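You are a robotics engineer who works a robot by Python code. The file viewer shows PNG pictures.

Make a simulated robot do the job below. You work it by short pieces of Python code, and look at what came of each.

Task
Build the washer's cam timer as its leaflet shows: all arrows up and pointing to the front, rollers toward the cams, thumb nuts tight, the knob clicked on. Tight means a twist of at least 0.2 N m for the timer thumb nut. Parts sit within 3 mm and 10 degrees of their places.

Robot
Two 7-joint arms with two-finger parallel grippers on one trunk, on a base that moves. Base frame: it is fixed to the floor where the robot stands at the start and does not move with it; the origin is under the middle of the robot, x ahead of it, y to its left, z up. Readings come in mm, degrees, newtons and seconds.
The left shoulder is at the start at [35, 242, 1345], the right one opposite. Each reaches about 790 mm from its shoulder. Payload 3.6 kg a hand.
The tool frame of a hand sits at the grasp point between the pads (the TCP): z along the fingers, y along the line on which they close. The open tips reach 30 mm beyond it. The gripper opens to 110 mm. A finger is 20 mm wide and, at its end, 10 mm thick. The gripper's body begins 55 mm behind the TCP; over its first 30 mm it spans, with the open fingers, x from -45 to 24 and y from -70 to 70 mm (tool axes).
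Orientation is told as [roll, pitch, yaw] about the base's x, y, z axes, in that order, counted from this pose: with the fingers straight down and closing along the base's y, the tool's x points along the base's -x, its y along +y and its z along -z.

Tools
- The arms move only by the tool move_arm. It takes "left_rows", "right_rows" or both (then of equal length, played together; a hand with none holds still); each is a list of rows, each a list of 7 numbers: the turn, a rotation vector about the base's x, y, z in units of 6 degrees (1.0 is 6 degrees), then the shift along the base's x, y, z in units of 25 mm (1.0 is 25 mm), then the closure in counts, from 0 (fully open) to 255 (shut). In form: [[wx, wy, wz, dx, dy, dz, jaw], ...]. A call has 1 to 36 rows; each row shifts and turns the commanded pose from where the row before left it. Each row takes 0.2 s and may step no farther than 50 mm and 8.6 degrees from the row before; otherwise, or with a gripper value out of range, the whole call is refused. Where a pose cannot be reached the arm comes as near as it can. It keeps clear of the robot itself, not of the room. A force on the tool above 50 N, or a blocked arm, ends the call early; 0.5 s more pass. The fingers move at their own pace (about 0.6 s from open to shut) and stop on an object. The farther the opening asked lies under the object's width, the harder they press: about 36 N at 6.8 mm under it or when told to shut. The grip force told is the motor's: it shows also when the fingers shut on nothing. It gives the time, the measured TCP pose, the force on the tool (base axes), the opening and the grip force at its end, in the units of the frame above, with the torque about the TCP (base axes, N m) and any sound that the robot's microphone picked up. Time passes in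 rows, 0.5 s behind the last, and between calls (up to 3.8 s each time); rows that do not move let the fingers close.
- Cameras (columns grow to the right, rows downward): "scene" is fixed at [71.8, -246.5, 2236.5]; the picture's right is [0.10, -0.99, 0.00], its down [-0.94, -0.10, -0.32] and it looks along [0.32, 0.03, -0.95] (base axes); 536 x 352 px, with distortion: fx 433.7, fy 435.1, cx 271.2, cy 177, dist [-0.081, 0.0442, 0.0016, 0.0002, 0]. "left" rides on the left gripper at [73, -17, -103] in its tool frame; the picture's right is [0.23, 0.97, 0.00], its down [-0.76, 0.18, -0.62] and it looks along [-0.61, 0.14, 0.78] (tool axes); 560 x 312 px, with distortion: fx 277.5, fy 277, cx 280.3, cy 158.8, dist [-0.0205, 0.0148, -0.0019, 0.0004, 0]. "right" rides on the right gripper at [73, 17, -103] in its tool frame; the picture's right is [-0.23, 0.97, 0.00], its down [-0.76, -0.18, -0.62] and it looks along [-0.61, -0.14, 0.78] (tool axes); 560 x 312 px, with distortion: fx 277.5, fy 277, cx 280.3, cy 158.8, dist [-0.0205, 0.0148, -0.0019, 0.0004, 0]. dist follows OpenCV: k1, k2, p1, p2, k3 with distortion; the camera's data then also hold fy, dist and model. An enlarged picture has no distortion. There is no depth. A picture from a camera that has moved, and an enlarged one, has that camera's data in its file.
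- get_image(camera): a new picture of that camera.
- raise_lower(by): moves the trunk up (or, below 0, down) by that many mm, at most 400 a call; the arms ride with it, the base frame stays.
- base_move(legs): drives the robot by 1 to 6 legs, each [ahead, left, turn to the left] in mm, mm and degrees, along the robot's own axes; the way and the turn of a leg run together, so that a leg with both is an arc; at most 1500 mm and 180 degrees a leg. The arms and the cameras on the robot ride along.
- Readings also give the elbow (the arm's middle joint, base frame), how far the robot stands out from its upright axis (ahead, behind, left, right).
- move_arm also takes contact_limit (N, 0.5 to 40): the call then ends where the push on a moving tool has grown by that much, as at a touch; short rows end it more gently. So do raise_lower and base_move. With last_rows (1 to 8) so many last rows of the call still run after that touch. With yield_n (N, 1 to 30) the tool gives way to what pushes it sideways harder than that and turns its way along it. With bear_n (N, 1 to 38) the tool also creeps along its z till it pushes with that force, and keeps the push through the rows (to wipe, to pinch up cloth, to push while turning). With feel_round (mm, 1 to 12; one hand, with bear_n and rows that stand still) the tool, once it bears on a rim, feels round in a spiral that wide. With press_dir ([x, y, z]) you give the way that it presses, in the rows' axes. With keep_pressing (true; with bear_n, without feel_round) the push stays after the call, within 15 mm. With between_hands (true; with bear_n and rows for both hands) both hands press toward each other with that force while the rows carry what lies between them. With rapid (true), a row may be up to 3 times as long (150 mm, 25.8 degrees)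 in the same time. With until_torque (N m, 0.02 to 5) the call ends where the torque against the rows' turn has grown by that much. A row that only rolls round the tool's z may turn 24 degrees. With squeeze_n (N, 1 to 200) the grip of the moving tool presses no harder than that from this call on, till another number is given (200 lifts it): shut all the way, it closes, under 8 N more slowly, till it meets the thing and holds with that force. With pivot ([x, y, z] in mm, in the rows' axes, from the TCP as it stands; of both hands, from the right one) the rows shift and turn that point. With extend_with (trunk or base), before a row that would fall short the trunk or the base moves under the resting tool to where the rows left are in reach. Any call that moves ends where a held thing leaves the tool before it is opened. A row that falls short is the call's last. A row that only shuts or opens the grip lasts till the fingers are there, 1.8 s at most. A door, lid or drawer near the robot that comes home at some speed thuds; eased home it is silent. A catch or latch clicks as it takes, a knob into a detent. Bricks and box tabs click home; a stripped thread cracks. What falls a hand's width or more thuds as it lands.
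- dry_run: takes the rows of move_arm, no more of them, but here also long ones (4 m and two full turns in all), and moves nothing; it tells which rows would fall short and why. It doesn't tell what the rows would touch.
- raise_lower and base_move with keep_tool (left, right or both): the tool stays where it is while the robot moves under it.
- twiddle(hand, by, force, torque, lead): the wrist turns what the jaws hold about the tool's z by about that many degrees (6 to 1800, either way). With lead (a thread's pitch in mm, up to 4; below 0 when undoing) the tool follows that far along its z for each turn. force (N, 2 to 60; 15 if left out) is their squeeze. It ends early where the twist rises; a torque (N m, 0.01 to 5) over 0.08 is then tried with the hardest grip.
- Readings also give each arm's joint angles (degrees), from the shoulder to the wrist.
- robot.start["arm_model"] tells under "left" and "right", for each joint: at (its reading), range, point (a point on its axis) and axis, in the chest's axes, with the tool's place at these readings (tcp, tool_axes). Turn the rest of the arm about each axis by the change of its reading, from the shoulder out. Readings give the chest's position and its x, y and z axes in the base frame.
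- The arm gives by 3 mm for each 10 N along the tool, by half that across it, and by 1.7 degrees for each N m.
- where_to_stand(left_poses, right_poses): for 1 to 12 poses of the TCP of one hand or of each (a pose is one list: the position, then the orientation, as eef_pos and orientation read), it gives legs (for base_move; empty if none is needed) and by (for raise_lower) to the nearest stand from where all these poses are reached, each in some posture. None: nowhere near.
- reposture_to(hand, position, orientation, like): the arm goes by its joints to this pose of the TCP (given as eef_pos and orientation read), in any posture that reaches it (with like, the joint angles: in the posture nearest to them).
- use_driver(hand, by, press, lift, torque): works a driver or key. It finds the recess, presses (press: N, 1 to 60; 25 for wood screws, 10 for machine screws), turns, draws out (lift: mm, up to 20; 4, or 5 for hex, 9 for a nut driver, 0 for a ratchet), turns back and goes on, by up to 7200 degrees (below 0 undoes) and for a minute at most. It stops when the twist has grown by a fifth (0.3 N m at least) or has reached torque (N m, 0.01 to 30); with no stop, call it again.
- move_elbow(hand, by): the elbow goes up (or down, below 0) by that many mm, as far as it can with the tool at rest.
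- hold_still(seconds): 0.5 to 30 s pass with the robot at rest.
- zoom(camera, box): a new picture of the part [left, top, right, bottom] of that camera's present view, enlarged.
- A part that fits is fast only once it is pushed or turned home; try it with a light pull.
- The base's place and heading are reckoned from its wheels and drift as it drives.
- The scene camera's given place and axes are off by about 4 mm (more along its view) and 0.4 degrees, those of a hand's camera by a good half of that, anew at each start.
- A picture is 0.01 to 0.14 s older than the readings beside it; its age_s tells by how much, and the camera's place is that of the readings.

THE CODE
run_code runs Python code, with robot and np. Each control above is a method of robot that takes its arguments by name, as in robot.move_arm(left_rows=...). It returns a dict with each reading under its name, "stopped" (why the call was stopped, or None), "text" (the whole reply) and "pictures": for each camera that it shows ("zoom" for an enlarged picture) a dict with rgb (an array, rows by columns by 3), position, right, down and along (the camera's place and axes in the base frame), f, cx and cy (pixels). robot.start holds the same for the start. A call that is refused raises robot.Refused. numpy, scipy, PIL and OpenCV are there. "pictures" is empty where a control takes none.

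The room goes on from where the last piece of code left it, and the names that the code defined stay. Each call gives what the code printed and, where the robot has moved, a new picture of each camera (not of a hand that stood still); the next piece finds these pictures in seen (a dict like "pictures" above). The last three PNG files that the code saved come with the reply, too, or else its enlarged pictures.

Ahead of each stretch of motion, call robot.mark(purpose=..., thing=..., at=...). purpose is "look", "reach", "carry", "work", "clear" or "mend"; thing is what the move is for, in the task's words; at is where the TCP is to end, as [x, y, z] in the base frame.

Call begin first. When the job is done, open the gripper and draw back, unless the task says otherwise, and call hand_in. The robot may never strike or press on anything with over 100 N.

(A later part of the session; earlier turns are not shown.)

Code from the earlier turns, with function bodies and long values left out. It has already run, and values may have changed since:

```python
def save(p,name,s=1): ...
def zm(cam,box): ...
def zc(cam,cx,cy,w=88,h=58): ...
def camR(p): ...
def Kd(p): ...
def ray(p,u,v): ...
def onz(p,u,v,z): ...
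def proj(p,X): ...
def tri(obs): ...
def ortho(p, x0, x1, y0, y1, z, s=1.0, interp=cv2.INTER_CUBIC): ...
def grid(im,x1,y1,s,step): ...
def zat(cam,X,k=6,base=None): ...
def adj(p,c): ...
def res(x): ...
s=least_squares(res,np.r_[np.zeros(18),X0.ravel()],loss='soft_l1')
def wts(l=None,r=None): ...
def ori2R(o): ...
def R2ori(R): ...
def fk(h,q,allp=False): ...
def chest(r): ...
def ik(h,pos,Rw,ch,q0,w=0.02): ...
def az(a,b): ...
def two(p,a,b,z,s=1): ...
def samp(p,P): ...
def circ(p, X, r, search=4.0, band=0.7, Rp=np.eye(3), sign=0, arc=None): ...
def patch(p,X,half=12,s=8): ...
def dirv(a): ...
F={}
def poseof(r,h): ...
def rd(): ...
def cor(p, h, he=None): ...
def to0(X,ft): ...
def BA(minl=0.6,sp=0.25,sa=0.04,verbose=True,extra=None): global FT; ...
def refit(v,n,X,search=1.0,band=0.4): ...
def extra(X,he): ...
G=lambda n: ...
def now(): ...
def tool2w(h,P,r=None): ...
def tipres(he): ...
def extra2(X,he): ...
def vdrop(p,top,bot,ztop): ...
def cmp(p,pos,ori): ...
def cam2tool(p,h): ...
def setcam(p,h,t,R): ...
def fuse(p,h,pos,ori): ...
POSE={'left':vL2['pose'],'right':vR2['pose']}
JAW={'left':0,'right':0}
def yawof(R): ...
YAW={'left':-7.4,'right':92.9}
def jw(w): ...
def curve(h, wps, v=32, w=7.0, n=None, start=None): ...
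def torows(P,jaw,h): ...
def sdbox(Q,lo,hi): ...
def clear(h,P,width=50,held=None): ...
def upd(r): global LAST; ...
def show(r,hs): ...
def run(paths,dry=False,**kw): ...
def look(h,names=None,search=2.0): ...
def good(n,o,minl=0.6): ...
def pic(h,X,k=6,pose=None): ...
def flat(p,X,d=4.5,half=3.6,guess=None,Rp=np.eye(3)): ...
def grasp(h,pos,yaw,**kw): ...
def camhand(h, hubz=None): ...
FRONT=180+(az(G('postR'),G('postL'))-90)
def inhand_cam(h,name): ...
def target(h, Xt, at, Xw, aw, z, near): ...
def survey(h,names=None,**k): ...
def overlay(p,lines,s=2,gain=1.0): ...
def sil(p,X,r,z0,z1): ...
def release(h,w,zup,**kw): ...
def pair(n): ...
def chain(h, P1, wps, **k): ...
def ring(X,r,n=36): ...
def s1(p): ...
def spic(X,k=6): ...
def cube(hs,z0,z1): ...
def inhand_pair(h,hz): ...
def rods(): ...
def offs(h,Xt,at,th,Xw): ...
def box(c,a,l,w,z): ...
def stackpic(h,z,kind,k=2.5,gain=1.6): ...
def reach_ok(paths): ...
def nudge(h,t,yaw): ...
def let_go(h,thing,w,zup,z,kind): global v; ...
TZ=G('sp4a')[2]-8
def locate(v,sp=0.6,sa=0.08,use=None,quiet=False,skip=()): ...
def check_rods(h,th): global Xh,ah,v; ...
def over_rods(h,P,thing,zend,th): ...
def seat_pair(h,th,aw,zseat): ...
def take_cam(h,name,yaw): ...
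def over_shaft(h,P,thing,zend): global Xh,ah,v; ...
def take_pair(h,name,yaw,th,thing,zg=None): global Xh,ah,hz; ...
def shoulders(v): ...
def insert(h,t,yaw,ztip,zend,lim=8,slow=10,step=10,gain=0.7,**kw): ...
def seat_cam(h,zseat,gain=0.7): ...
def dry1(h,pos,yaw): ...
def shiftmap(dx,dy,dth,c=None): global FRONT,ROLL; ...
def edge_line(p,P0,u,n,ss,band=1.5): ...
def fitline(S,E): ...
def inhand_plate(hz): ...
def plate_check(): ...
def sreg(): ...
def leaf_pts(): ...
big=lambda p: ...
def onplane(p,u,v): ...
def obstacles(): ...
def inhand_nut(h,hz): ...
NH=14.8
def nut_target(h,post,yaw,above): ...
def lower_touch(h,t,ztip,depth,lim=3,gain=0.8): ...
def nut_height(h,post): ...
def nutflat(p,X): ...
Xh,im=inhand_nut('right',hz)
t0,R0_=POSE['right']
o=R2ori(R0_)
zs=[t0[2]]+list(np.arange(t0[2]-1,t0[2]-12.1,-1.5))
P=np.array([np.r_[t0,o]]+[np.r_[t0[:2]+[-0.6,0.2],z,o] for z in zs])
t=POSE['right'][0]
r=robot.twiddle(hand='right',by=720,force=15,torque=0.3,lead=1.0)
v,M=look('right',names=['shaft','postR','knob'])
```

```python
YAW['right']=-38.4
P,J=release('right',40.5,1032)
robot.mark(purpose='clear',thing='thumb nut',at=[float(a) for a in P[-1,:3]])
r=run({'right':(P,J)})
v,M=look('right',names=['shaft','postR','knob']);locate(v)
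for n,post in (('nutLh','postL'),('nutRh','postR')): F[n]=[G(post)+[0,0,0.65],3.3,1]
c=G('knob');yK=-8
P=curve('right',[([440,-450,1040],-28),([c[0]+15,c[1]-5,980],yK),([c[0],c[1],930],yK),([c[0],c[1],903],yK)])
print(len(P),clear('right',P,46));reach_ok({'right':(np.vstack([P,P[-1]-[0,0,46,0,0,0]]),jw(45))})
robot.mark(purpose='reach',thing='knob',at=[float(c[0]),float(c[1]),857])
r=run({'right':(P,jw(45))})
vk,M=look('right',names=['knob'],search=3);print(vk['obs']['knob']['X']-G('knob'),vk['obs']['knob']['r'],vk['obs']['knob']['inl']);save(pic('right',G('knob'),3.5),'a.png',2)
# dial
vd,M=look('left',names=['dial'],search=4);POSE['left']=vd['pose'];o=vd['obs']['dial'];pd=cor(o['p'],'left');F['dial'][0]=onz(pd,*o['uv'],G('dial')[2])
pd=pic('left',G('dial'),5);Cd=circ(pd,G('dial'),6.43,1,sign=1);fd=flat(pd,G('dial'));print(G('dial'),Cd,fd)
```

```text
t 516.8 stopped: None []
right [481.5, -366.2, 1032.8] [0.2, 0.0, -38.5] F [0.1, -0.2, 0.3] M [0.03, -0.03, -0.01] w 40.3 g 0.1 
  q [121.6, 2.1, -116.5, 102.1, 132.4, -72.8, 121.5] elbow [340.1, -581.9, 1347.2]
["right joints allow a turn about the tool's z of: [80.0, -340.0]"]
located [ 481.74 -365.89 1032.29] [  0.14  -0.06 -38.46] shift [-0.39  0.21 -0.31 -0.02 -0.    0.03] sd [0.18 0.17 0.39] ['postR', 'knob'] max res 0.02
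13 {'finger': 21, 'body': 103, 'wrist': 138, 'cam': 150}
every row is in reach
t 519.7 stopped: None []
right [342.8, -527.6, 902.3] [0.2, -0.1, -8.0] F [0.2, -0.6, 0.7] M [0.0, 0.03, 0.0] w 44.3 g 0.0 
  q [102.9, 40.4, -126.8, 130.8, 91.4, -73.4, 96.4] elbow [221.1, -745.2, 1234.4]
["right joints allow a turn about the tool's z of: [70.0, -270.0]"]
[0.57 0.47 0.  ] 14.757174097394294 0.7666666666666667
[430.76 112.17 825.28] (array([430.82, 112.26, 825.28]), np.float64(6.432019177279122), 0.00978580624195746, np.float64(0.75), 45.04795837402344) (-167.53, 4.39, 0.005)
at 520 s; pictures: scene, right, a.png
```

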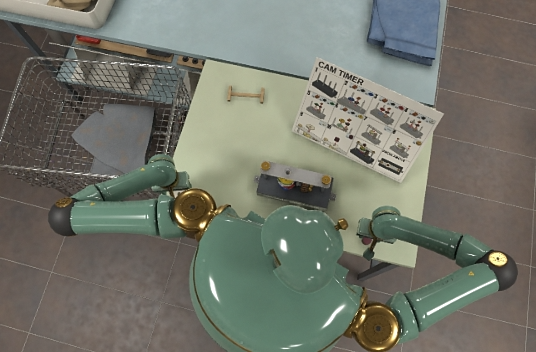

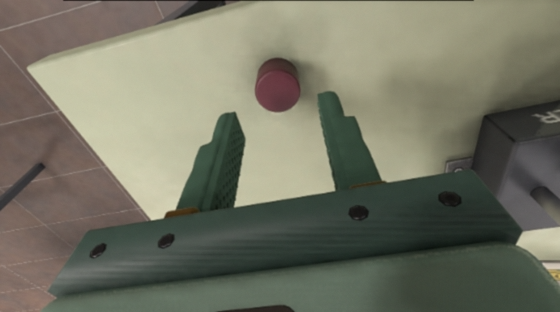

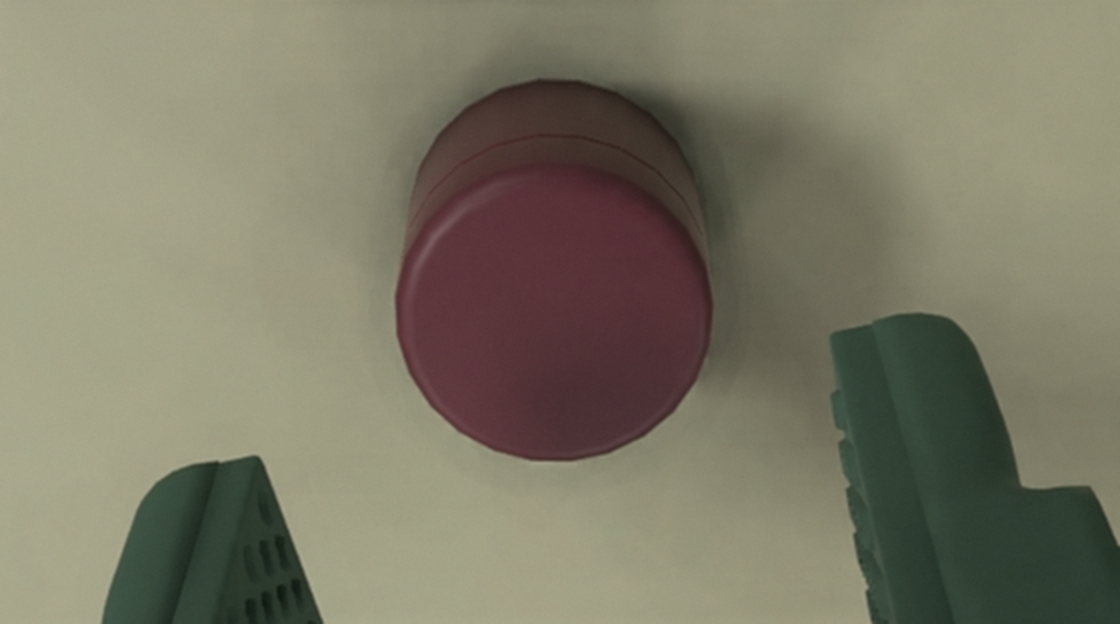

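```python
import inspect
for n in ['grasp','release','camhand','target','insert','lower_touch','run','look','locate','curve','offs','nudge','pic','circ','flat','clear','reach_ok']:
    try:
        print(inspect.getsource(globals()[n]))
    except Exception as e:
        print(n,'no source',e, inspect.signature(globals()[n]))
print(POSE,YAW,JAW)
```

```text
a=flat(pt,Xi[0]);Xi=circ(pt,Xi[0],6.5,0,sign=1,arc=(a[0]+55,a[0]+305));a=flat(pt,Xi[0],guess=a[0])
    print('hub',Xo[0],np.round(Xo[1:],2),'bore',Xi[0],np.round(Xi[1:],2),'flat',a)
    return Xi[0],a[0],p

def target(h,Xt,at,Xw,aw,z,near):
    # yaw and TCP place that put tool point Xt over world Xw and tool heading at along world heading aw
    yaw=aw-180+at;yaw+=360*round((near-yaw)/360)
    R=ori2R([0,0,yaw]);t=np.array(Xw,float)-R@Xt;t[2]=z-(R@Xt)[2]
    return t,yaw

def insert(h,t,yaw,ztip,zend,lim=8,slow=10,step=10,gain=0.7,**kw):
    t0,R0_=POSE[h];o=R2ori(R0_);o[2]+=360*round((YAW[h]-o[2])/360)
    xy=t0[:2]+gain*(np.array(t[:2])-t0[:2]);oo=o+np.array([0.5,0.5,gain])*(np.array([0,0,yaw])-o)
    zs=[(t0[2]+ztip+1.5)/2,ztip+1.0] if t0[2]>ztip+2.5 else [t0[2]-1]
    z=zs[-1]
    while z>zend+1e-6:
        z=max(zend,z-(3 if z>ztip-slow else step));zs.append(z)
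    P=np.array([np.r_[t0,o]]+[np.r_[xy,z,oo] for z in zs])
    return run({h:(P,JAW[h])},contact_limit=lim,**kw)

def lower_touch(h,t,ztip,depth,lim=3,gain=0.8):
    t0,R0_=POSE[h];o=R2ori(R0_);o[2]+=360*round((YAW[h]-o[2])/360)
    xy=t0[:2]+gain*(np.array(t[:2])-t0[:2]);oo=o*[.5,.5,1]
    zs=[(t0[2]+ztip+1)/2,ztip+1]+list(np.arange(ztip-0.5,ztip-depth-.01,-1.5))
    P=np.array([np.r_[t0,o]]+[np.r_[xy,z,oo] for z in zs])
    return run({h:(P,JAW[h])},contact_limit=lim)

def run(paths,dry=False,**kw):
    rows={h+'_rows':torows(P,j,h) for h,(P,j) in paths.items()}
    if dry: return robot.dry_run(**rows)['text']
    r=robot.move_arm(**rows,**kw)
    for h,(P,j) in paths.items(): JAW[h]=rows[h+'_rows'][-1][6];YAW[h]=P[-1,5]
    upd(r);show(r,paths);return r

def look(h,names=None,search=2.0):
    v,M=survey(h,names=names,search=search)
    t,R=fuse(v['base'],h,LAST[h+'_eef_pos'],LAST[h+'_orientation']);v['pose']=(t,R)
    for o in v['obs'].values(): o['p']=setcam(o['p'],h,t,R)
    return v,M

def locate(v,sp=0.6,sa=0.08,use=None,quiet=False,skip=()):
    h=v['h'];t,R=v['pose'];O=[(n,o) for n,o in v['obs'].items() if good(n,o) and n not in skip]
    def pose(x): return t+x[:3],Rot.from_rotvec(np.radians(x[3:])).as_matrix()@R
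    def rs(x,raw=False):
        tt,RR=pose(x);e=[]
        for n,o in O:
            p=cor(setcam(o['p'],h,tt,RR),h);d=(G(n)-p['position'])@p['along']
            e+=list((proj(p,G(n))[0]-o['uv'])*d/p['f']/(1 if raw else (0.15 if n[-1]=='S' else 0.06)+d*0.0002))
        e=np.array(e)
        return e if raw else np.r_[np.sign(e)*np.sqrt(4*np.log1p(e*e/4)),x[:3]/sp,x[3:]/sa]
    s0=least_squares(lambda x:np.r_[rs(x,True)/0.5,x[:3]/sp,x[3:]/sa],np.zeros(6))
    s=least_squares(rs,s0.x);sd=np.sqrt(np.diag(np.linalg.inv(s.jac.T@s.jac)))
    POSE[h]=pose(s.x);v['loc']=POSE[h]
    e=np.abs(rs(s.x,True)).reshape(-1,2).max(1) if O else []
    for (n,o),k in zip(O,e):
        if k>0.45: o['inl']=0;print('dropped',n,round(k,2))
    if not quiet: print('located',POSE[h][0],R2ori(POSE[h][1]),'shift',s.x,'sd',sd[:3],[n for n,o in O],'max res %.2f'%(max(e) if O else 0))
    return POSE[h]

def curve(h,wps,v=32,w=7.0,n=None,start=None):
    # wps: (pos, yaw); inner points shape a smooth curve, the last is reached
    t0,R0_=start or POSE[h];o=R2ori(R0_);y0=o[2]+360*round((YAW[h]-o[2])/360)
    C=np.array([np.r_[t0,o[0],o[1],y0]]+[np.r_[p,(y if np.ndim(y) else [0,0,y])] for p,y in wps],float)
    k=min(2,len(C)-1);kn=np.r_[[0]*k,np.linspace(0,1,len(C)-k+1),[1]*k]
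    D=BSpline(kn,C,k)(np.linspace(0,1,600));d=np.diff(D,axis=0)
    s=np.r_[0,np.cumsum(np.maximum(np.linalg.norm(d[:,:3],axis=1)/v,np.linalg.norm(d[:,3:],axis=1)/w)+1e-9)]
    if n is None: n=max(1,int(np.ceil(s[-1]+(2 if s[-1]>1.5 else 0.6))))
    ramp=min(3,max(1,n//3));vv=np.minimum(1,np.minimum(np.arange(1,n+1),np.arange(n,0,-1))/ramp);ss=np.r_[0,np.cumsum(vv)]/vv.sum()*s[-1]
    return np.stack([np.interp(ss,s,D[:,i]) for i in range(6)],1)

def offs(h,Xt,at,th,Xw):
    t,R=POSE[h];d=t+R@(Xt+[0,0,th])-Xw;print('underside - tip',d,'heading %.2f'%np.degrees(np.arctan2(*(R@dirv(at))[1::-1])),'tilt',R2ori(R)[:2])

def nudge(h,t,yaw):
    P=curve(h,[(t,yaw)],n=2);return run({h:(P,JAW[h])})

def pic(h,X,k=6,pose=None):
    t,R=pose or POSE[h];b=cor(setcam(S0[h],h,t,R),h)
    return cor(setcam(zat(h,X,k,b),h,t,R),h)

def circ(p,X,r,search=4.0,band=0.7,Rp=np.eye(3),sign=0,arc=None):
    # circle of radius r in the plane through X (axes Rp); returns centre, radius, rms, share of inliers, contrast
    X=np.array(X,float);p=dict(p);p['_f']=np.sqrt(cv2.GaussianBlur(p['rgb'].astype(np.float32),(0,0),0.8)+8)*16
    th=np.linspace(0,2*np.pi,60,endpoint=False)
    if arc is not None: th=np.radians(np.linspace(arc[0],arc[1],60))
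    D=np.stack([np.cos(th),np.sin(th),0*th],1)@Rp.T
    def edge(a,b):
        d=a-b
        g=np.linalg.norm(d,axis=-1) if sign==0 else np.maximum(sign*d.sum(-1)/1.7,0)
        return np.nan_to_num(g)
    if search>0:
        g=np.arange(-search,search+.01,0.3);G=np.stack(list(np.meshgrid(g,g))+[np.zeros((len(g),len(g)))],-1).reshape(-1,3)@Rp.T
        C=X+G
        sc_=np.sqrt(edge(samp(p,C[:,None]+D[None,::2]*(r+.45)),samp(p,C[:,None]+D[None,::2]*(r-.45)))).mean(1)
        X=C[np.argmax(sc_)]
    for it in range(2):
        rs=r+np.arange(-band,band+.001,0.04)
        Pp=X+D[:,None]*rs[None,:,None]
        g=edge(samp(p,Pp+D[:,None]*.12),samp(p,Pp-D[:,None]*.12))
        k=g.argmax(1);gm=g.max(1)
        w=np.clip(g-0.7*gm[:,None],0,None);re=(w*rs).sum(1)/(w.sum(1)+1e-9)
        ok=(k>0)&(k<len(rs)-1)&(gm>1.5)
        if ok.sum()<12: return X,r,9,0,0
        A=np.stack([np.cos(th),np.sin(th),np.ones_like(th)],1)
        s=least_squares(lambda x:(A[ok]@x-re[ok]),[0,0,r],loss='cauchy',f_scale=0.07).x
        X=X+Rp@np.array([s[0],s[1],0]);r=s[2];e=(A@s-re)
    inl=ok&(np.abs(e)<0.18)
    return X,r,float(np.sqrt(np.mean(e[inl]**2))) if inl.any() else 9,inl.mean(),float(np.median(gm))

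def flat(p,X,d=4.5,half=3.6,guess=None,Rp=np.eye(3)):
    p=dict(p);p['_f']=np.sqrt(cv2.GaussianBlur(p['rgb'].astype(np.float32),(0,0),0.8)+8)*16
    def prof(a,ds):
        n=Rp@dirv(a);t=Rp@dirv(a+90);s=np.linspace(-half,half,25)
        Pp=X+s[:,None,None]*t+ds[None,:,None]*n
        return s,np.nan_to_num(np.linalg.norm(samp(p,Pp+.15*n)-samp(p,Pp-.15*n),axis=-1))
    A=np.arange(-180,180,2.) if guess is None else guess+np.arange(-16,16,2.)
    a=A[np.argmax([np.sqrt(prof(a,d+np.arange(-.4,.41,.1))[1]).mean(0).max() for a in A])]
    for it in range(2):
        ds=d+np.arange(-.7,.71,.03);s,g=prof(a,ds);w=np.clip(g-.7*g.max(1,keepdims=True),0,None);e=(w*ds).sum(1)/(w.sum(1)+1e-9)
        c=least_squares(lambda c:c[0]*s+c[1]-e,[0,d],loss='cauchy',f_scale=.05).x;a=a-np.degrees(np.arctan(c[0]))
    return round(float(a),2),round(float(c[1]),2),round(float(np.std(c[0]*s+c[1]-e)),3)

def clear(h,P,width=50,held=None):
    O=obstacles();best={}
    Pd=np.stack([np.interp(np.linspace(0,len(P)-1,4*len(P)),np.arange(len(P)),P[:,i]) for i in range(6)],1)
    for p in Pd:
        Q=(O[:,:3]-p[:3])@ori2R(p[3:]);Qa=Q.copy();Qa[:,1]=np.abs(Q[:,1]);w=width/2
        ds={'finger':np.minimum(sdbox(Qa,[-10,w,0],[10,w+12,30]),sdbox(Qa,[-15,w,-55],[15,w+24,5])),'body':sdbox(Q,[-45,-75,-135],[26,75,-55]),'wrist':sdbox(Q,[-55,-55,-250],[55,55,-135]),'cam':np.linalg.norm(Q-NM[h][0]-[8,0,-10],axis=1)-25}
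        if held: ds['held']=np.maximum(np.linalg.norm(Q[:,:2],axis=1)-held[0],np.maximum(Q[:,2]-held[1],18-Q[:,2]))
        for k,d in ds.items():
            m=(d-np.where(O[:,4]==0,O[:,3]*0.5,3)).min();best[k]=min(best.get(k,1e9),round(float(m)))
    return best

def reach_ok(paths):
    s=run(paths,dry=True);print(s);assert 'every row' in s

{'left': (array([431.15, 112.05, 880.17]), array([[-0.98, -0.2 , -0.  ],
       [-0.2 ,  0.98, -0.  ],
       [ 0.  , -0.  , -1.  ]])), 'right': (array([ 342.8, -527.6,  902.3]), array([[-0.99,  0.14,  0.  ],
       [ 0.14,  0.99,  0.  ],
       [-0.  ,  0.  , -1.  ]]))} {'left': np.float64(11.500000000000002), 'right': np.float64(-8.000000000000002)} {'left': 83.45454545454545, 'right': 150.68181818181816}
at 520 s; pictures: none, as the robot has not moved
```

```python
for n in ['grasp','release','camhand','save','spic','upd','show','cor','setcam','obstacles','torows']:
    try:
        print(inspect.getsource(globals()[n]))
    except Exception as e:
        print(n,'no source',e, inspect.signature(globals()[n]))
p=pic('left',G('dial'),3);save(p['rgb'],'a',1)
p=pic('right',G('knob'),4);save(p['rgb'],'b',1)
s=robot.get_image(camera='scene')['pictures']['scene'];save(s['rgb'],'c',2)
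```

```text
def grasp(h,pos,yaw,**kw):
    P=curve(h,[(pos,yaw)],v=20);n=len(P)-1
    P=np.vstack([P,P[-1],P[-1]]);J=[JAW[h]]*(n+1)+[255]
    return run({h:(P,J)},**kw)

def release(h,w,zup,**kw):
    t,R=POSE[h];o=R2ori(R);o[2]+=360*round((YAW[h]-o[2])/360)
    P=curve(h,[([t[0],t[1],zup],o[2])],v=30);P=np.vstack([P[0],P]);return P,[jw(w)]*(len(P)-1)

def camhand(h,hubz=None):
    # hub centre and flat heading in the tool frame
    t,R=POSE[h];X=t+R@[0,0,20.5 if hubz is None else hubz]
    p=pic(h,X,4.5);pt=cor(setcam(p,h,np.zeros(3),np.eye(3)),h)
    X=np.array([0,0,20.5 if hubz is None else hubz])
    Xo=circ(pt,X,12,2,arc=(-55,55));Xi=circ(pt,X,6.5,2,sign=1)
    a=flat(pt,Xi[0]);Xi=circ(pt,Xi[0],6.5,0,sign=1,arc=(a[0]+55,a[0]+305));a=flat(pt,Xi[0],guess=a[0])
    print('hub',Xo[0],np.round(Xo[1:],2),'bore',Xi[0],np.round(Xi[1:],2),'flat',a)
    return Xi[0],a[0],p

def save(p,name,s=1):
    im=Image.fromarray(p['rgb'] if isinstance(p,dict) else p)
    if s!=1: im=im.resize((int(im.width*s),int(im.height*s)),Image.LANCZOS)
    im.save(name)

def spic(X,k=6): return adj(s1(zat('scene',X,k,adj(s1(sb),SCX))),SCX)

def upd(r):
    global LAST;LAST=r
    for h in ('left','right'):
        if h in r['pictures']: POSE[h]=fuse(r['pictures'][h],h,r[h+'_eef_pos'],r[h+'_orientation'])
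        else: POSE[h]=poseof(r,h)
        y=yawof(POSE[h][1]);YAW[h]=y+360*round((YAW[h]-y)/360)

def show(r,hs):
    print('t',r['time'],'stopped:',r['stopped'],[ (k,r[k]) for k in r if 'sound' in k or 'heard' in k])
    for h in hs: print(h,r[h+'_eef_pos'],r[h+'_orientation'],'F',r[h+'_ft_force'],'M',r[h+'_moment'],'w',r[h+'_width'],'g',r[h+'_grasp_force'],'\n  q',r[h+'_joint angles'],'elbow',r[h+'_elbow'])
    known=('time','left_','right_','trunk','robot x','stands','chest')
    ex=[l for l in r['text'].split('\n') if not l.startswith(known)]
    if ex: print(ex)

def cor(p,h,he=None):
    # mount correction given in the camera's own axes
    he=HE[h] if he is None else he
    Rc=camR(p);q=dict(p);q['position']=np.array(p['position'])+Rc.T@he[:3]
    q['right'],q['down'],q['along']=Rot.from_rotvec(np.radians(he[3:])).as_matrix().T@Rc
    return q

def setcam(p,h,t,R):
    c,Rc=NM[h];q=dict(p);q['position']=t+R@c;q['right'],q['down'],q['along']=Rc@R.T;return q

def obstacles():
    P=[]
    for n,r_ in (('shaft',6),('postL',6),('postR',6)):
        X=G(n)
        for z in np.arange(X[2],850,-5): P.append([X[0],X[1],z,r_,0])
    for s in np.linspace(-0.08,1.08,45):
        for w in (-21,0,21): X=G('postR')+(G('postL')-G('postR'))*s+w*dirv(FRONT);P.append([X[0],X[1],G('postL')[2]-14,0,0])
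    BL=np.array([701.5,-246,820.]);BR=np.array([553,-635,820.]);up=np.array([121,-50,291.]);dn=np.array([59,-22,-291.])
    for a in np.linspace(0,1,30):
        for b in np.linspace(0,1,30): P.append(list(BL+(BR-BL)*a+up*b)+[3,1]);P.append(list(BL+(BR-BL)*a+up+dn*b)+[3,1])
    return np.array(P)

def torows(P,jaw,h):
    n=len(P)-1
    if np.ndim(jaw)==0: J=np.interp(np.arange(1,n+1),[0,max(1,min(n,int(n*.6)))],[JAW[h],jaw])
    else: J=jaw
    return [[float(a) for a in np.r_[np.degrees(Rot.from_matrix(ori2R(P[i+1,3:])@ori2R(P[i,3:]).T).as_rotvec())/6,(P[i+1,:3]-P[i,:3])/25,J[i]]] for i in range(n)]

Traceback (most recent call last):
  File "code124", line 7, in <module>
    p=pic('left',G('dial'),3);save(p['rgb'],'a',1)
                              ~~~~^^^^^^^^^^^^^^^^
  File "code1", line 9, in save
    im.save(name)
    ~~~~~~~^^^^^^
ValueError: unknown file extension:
at 520 s; pictures: 1189_zoom.png
```

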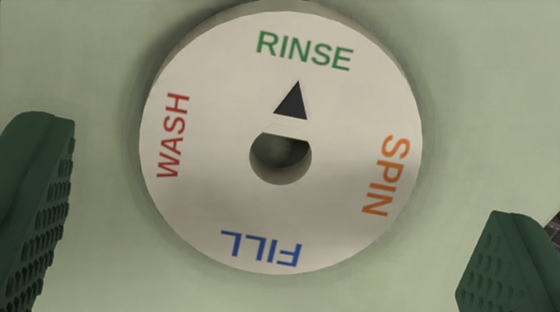

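```python
print(G('dial'),TZ)
X=G('dial');pos=[X[0],X[1],TZ+33.7]
P=curve('left',[(pos,12.3)],v=20);reach_ok({'left':(P,JAW['left'])})
robot.mark(purpose='reach',thing='dial',at=[float(a) for a in pos])
r=grasp('left',pos,12.3)
```

```text
[430.76 112.17 825.28] 817.5653828250624
every row is in reach
t 521.9 stopped: None []
left [430.8, 110.2, 853.0] [-0.1, 0.1, 12.4] F [0.5, -0.4, -0.7] M [0.0, 0.0, -0.03] w 56.9 g 36.3 
  q [91.6, 121.8, -135.0, 136.4, 70.0, -66.0, 81.4] elbow [267.9, 274.1, 1219.3]
["left joints allow a turn about the tool's z of: [270.0, -100.0]"]
at 522 s; pictures: scene, left
```

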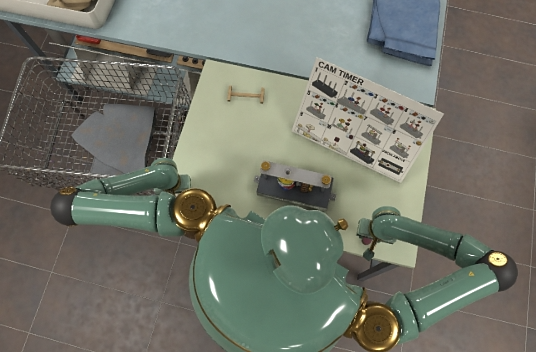

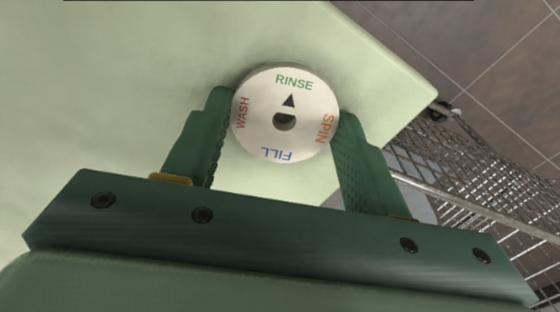

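```python
print(POSE['left'][0],R2ori(POSE['left'][1]))
h='left';t,R=POSE[h]
p=pic(h,t+R@[0,0,27],2.6);pt=cor(setcam(p,h,np.zeros(3),np.eye(3)),h)
for hz in (26,27,28,29):
    o=circ(pt,[0,0,hz],29,3,arc=(-60,60));o2=circ(pt,[0,0,hz],29,3,arc=(120,240));o3=circ(pt,[0,0,hz],29,3)
    print(hz,[ (np.round(a[0],2),np.round(a[1:],2)) for a in (o,o2,o3)])
save(p,'a.png',2)
Xh,ah,p=camhand('left',27.5);save(p,'b.png',2)
```

```text
[430.8 110.2 853. ] [-0.1  0.1 12.4]
26 [(array([ 0.13, -0.18, 26.  ]), array([28.89,  0.04,  0.97, 30.6 ])), (array([ 0.08, -0.11, 26.  ]), array([28.87,  0.04,  1.  , 12.56])), (array([ 0.12, -0.15, 26.  ]), array([28.9 ,  0.05,  0.93, 26.97]))]
27 [(array([-0.44, -0.03, 27.  ]), array([29.12,  0.04,  0.97, 30.5 ])), (array([-0.5 ,  0.04, 27.  ]), array([29.1 ,  0.04,  1.  , 12.51])), (array([-0.45, -0.  , 27.  ]), array([29.12,  0.06,  0.93, 26.76]))]
28 [(array([-1.02,  0.12, 28.  ]), array([29.34,  0.04,  0.97, 30.35])), (array([-1.07,  0.19, 28.  ]), array([29.32,  0.04,  1.  , 12.41])), (array([-1.03,  0.15, 28.  ]), array([29.35,  0.06,  0.93, 26.61]))]
29 [(array([-1.59,  0.27, 29.  ]), array([29.57,  0.04,  0.97, 30.1 ])), (array([-1.64,  0.33, 29.  ]), array([29.55,  0.04,  1.  , 12.34])), (array([-1.6 ,  0.29, 29.  ]), array([29.57,  0.05,  0.93, 26.63]))]
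hub [-0.18 -1.38 27.5 ] [11.88  9.    0.    0.  ] bore [-0.78  0.1  27.5 ] [ 6.5   0.01  1.   38.6 ] flat (-0.35, 4.52, 0.005)
at 522 s; pictures: a.png, b.png
```

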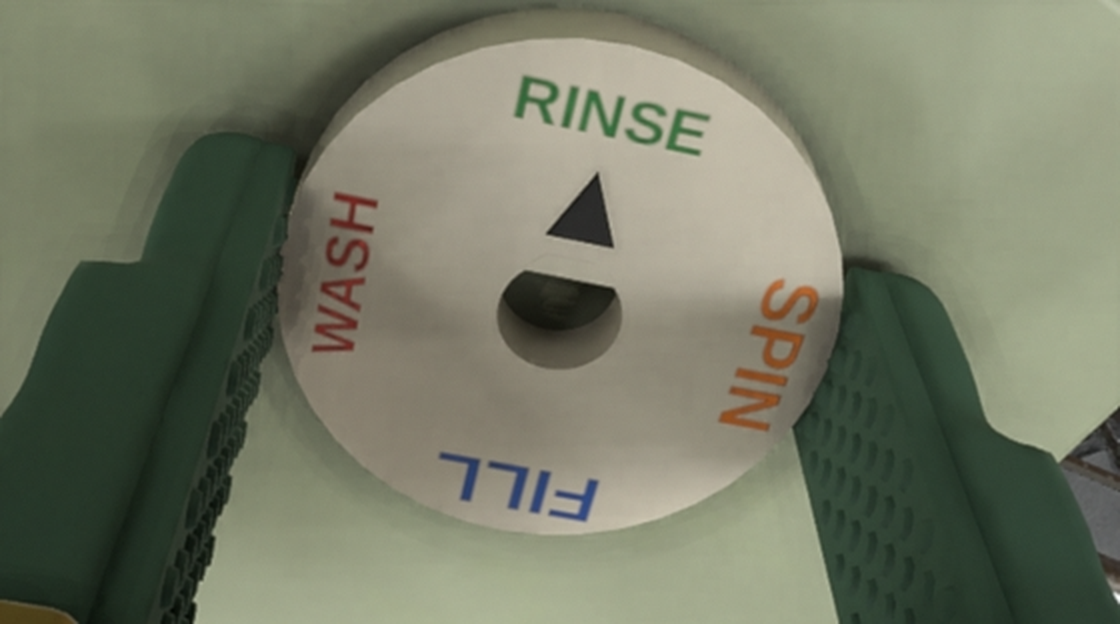

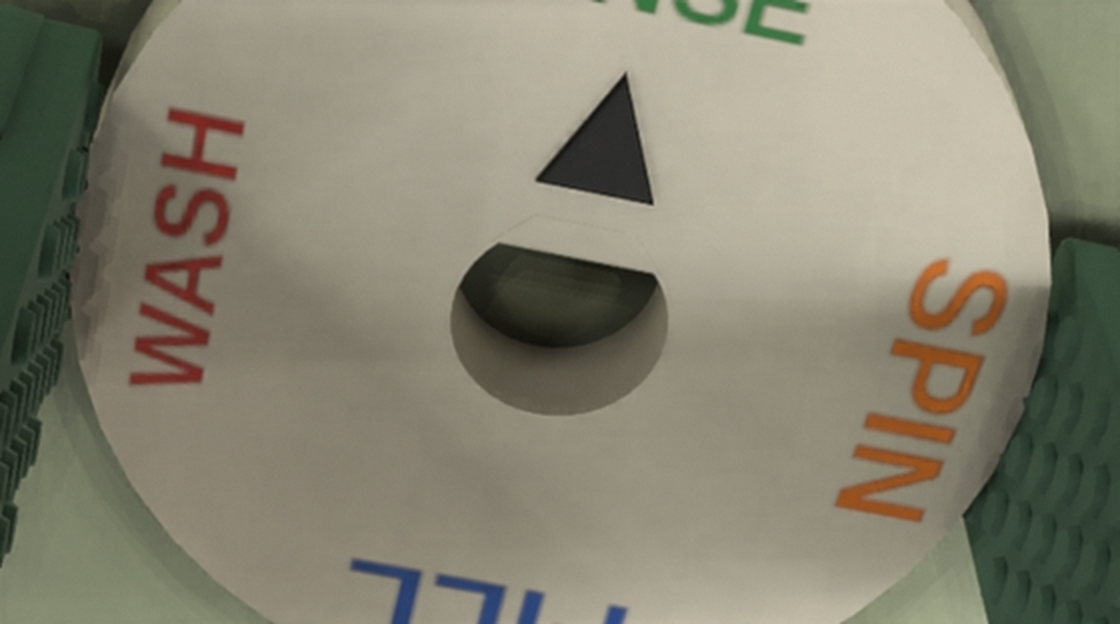

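```python
Xh,ah,p=camhand('left',26.3);TH=7.7
tD,yD=target('left',Xh,ah,G('shaft'),FRONT,G('shaft')[2]+6+TH,-8);print(tD,yD)
t0=POSE['left'][0]
P=curve('left',[([t0[0]+4,t0[1]-1,890],12),([525,72,965],7),([545,-90,1052],-2),([tD[0]+4,tD[1]+12,1050],yD),(tD,yD)])
print(len(P),clear('left',P,58,held=(29,34)));print(np.round(P))
print(run({'left':(P,255)},dry=True))
```

```text
hub [-1.32 -1.82 26.3 ] [12.75  0.08  0.1   1.28] bore [-0.09 -0.08 26.3 ] [ 6.44  0.01  1.   38.7 ] flat (-0.2, 4.48, 0.004)
[ 498.25 -246.95 1030.29] -7.708015910960467
19 {'finger': 21, 'body': 92, 'wrist': 172, 'cam': 146, 'held': 3}
[[ 431.  110.  853.   -0.    0.   12.]
 [ 433.  110.  863.   -0.    0.   12.]
 [ 440.  107.  882.   -0.    0.   12.]
 [ 458.  100.  906.   -0.    0.   11.]
 [ 479.   91.  927.   -0.    0.   10.]
 [ 499.   78.  946.    0.    0.    8.]
 [ 515.   59.  964.    0.    0.    7.]
 [ 525.   36.  982.    0.    0.    5.]
 [ 532.   10.  998.    0.    0.    4.]
 [ 536.  -17. 1012.    0.    0.    2.]
 [ 538.  -44. 1026.    0.    0.    1.]
 [ 538.  -73. 1036.    0.    0.   -1.]
 [ 536. -103. 1045.    0.    0.   -2.]
 [ 531. -133. 1050.    0.    0.   -4.]
 [ 523. -163. 1051.    0.    0.   -5.]
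 [ 515. -192. 1050.    0.    0.   -6.]
 [ 506. -222. 1045.    0.    0.   -7.]
 [ 500. -240. 1037.    0.    0.   -8.]
 [ 498. -247. 1030.    0.    0.   -8.]]
every row is in reach
at 522 s; pictures: scene, 1195_zoom.png
```

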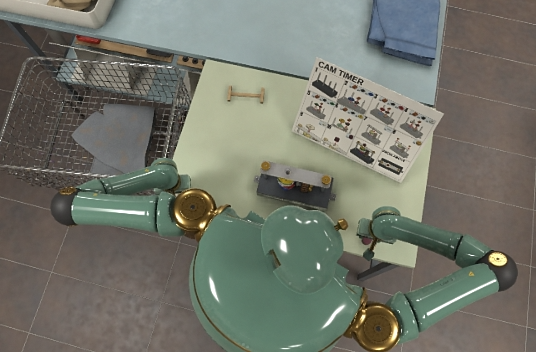

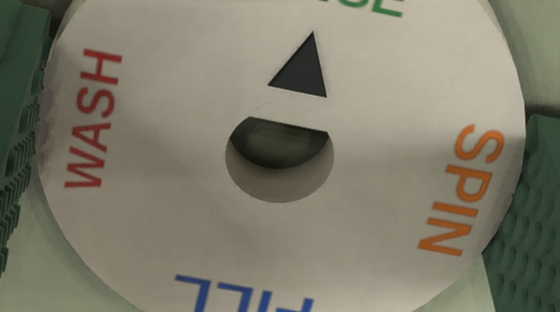

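```python
robot.mark(purpose='carry',thing='dial',at=[float(tD[0]),float(tD[1]),1000.0])
r=run({'left':(P,255)})
v,M=look('left',['postL','postR','nutLh','nutRh'])
locate(v)
Xh,ah,p=camhand('left',26.3);save(p,'b.png',2)
offs('left',Xh,ah,TH,G('shaft'))
```

```text
t 525.9 stopped: None []
left [497.6, -247.5, 1027.9] [0.1, 0.1, -7.7] F [0.3, 0.1, 0.1] M [-0.03, 0.0, 0.0] w 56.9 g 35.7 
  q [95.9, 42.8, -91.0, 131.2, 123.7, -108.6, 141.2] elbow [589.2, 25.6, 1225.6]
["left joints allow a turn about the tool's z of: [350.0, -60.0]"]
located [ 497.64 -247.49 1028.33] [ 0.18  0.11 -7.81] shift [-0.15 -0.24 -0.32  0.03 -0.   -0.08] sd [0.09 0.14 0.09] ['postL', 'postR', 'nutLh', 'nutRh'] max res 0.07
hub [-2.49  2.53 26.3 ] [14.02  0.01  0.08  1.24] bore [-0.09 -0.09 26.3 ] [ 6.45  0.02  1.   48.38] flat (-0.64, 4.46, 0.025)
underside - tip [-0.67 -0.44  4.04] heading 172.83 tilt [0.18 0.11]
at 526 s; pictures: scene, left, b.png
```

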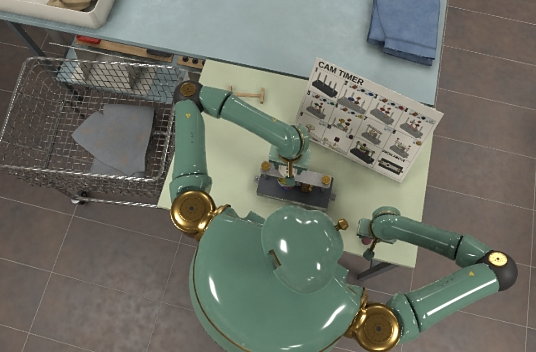

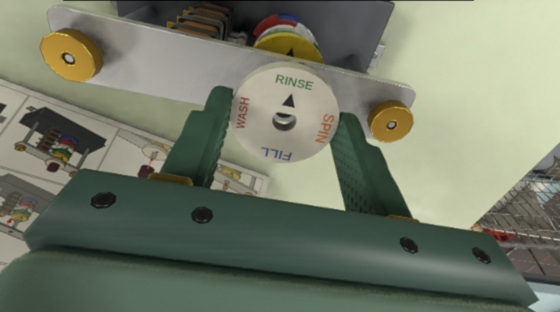

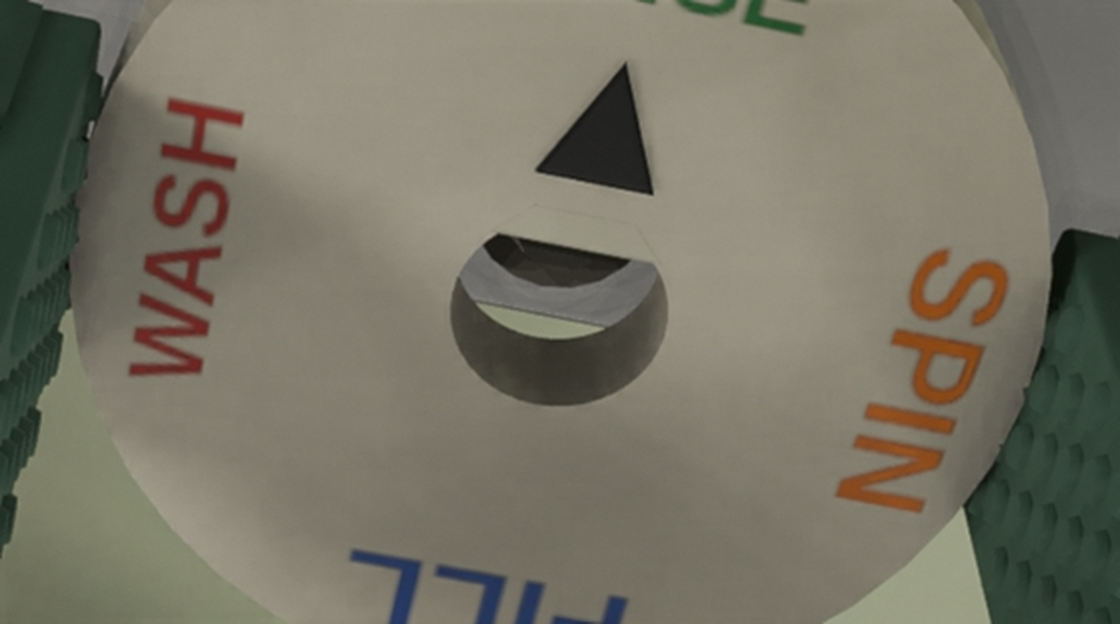

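```python
tD,yD=target('left',Xh,-0.25,G('shaft'),FRONT,G('shaft')[2]+TH,-8);print(tD,yD)
r=insert('left',tD,yD,tD[2],965.3+0.7+26.3+TH,lim=6,slow=9,step=8,gain=0.75)
v,M=look('left',['postL','postR','nutLh','nutRh'])
locate(v)
Xh2,ah2,p=camhand('left',26.3);save(p,'b.png',2)
offs('left',Xh,ah,TH,G('shaft'))
```

```text
[ 498.25 -246.94 1024.29] -7.7580159109604665
t 528.0 stopped: None []
left [498.5, -246.8, 1000.9] [0.0, 0.0, -7.7] F [0.6, -1.7, -0.9] M [-0.03, -0.02, 0.01] w 56.9 g 35.9 
  q [91.5, 43.0, -92.3, 130.9, 117.5, -106.9, 140.1] elbow [586.9, 29.9, 1203.6]
["left joints allow a turn about the tool's z of: [340.0, -40.0]"]
located [ 497.98 -246.48 1000.52] [ 0.08  0.03 -7.79] shift [-0.15 -0.59 -0.61  0.01 -0.   -0.03] sd [0.07 0.12 0.08] ['postL', 'postR', 'nutLh', 'nutRh'] max res 0.08
hub [-0.16 -2.4  26.3 ] [12.85  0.07  0.27  2.  ] bore [-1.52  1.29 26.3 ] [6.05 0.08 0.32 7.49] flat (71.61, 4.62, 0.1)
underside - tip [ -0.28   0.5  -23.77] heading 172.85 tilt [0.08 0.03]
at 528 s; pictures: scene, left, b.png
```

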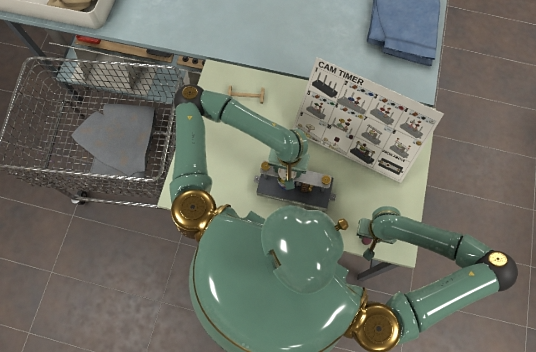

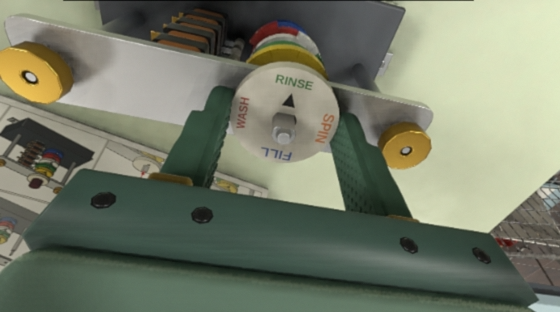

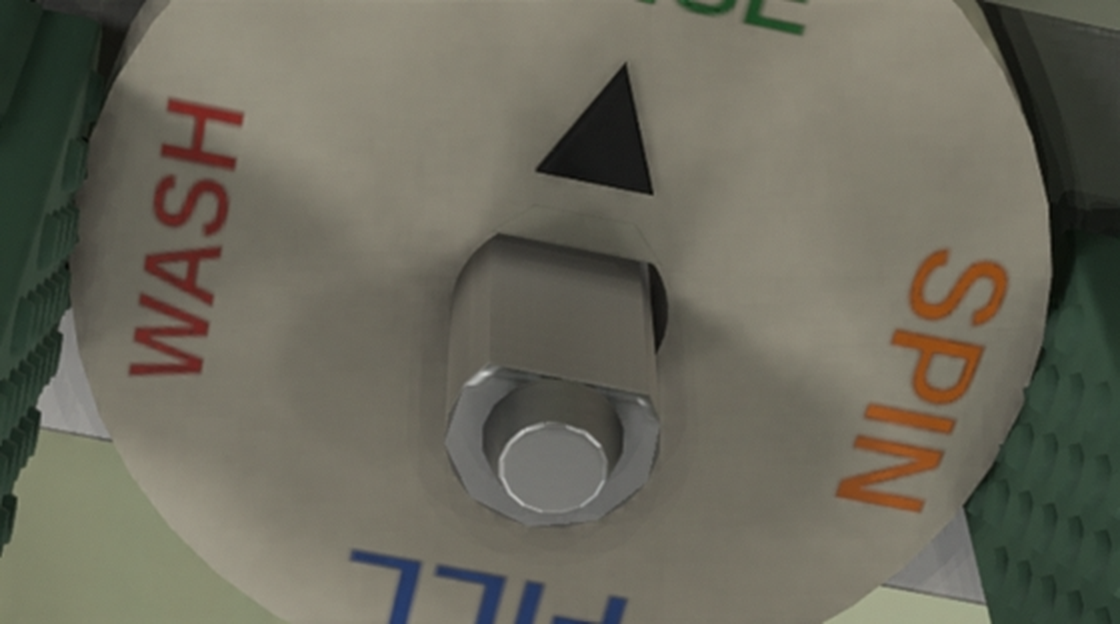

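```python
vk,M=look('right',['knob']+[n for n in F if n in ('postR','nutRh')])
print(vk['pose'][0],[ (n,good(n,o)) for n,o in vk['obs'].items()])
print(G('knob'),M if not isinstance(M,np.ndarray) else M.shape)
p=pic('right',G('knob'),3.5);save(p,'a.png',2)
g=robot.get_image(camera='right')['pictures']['right'];save(g,'b.png',2)
print(list(F))
```

```text
[ 341.92 -527.15  901.76] [('knob', np.True_)]
[ 340.45 -527.01  840.69] (120, 1080, 3)
['swAa', 'swAb', 'swBa', 'swBb', 'swCa', 'swCb', 'swDa', 'swDb', 'swEa', 'swEb', 'sp1a', 'sp1b', 'sp2a', 'sp2b', 'sp3a', 'sp3b', 'sp4a', 'sp4b', 'sp5a', 'sp5b', 'yellow', 'red', 'green', 'white', 'dial', 'nutA', 'nutB', 'knob', 'shaft', 'postL', 'rodB', 'rodF', 'postR', 'plL', 'plR', 'plC', 'blue', 'shaftS', 'postRS', 'postLS', 'nutLh', 'nutRh']
at 528 s; pictures: a.png, b.png
```

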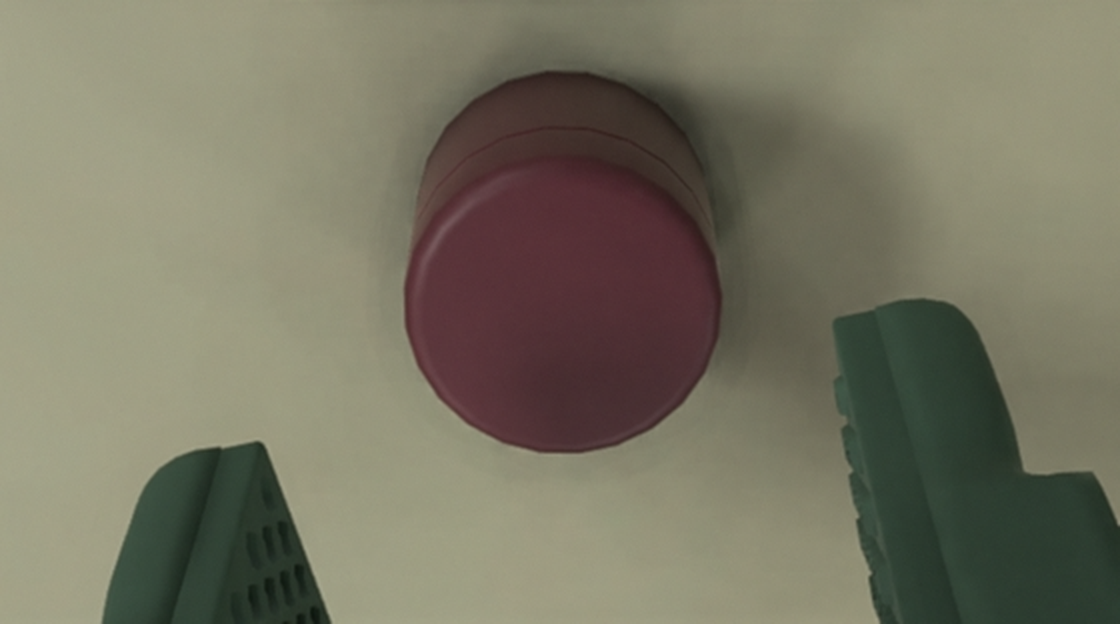

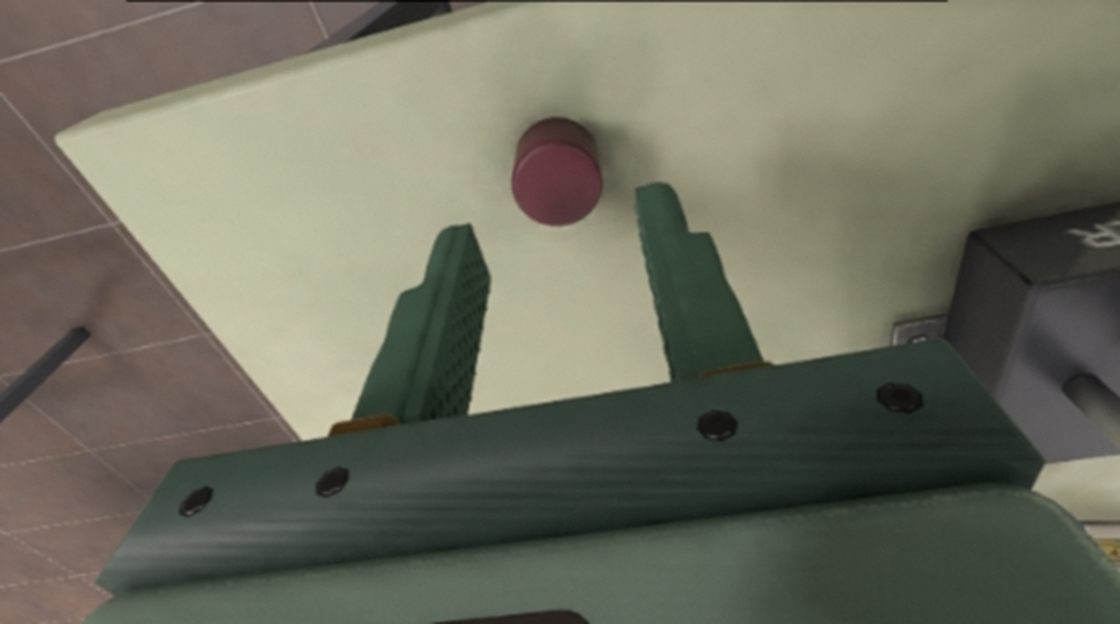

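```python
locate(vk)
X=G('knob');posK=[X[0],X[1],856.0]
t0=POSE['left'][0]
PL=curve('left',[([t0[0],t0[1],1030],-7.7),([t0[0]+3,t0[1]+8,1062],-7),([540,-100,1065],-2),([550,20,1050],4)],v=34)
PL=np.vstack([PL[0],PL[0],PL]);n=len(PL)-1
JL=[jw(68)]*5+list(np.linspace(jw(68),jw(90),n-5))
PR=curve('right',[(posK,-8)],n=n-2);PR=np.vstack([PR,PR[-1],PR[-1]]);JR=[JAW['right']]*(n-1)+[255]
print(n,np.round(PL),clear('left',PL,68),np.round(PR,1))
reach_ok({'left':(PL,JL),'right':(PR,JR)})
```

```text
located [ 341.93 -527.19  901.77] [ 0.22 -0.07 -8.04] shift [ 0.02 -0.04  0.01 -0.   -0.    0.  ] sd [0.26 0.15 0.55] ['knob'] max res 0.00
14 [[ 498. -246. 1001.    0.    0.   -8.]
 [ 498. -246. 1001.    0.    0.   -8.]
 [ 498. -246. 1001.    0.    0.   -8.]
 [ 498. -246. 1011.    0.    0.   -8.]
 [ 499. -245. 1032.    0.    0.   -8.]
 [ 503. -229. 1056.    0.    0.   -7.]
 [ 512. -199. 1062.    0.    0.   -6.]
 [ 521. -168. 1064.    0.    0.   -4.]
 [ 528. -137. 1063.    0.    0.   -3.]
 [ 535. -106. 1062.    0.    0.   -2.]
 [ 540.  -75. 1060.    0.    0.   -1.]
 [ 544.  -43. 1057.    0.    0.    1.]
 [ 547.  -12. 1054.    0.    0.    2.]
 [ 549.    9. 1051.    0.    0.    3.]
 [ 550.   20. 1050.    0.    0.    4.]] {'finger': 5, 'body': 62, 'wrist': 142, 'cam': 121} [[ 341.9 -527.2  901.8    0.2   -0.1   -8. ]
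 [ 341.9 -527.2  900.2    0.2   -0.1   -8. ]
 [ 341.8 -527.2  897.2    0.2   -0.1   -8. ]
 [ 341.6 -527.2  892.6    0.2   -0.1   -8. ]
 [ 341.5 -527.1  888.     0.2   -0.1   -8. ]
 [ 341.3 -527.1  883.5    0.1   -0.    -8. ]
 [ 341.2 -527.1  878.9    0.1   -0.    -8. ]
 [ 341.  -527.1  874.3    0.1   -0.    -8. ]
 [ 340.9 -527.1  869.7    0.1   -0.    -8. ]
 [ 340.7 -527.1  865.2    0.    -0.    -8. ]
 [ 340.6 -527.   860.6    0.    -0.    -8. ]
 [ 340.5 -527.   857.5    0.    -0.    -8. ]
 [ 340.4 -527.   856.     0.     0.    -8. ]
 [ 340.4 -527.   856.     0.     0.    -8. ]
 [ 340.4 -527.   856.     0.     0.    -8. ]]
every row is in reach
at 528 s; pictures: scene
```

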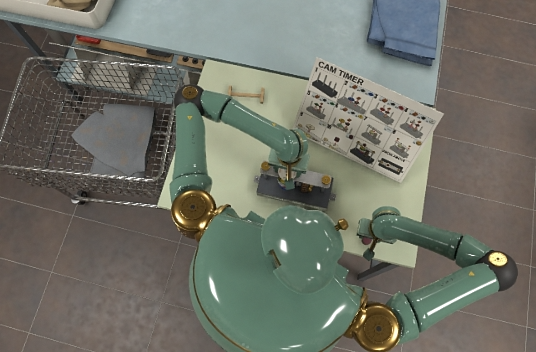

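```python
robot.mark(purpose='reach',thing='knob (left hand lets go of the dial and clears)',at=[float(a) for a in posK])
r=run({'left':(PL,JL),'right':(PR,JR)})
h='right';t,R=POSE[h];print(t,R2ori(R))
p=pic(h,t+R@[0,0,20],3.5);pt=cor(setcam(p,h,np.zeros(3),np.eye(3)),h)
for hz in (13,15,17):
    o=circ(pt,[0,0,hz],14.7,2.5);o2=circ(pt,[0,0,hz+23],15,2.5,arc=(-60,60))
    print(hz,[ (np.round(a[0],2),np.round(a[1:],2)) for a in (o,o2)])
save(p,'a.png',2)
```

```text
t 531.4 stopped: None []
left [551.3, 20.8, 1051.8] [0.0, -0.1, 4.0] F [0.0, 0.1, 0.2] M [-0.01, 0.03, -0.01] w 90.1 g 0.0 
  q [97.2, 101.5, -87.6, 137.0, 129.0, -112.8, 102.2] elbow [387.6, 259.1, 1227.5]
right [339.2, -526.7, 857.7] [-0.3, 0.0, -7.9] F [0.3, 0.7, 0.7] M [-0.02, 0.01, 0.01] w 28.5 g 36.1 
  q [93.4, 39.3, -126.4, 125.8, 83.2, -72.6, 96.8] elbow [221.3, -745.7, 1197.7]
["left joints allow a turn about the tool's z of: [280.0, -70.0]", "right joints allow a turn about the tool's z of: [70.0, -270.0]"]
[ 339.2 -526.7  857.7] [-0.3  0.  -7.9]
13 [(array([ 1.92,  0.57, 13.  ]), array([14.27,  0.07,  0.53, 36.24])), (array([ 1.4 ,  0.36, 36.  ]), array([14.38,  0.05,  0.97, 33.31]))]
15 [(array([ 0.4,  0.2, 15. ]), array([14.31,  0.07,  0.63, 38.24])), (array([ 0.33,  0.11, 38.  ]), array([14.58,  0.05,  0.97, 32.87]))]
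17 [(array([-0.89, -0.11, 17.  ]), array([14.53,  0.04,  0.57, 35.42])), (array([-0.74, -0.15, 40.  ]), array([14.78,  0.05,  0.97, 32.43]))]
at 531 s; pictures: scene, right, left, a.png
```

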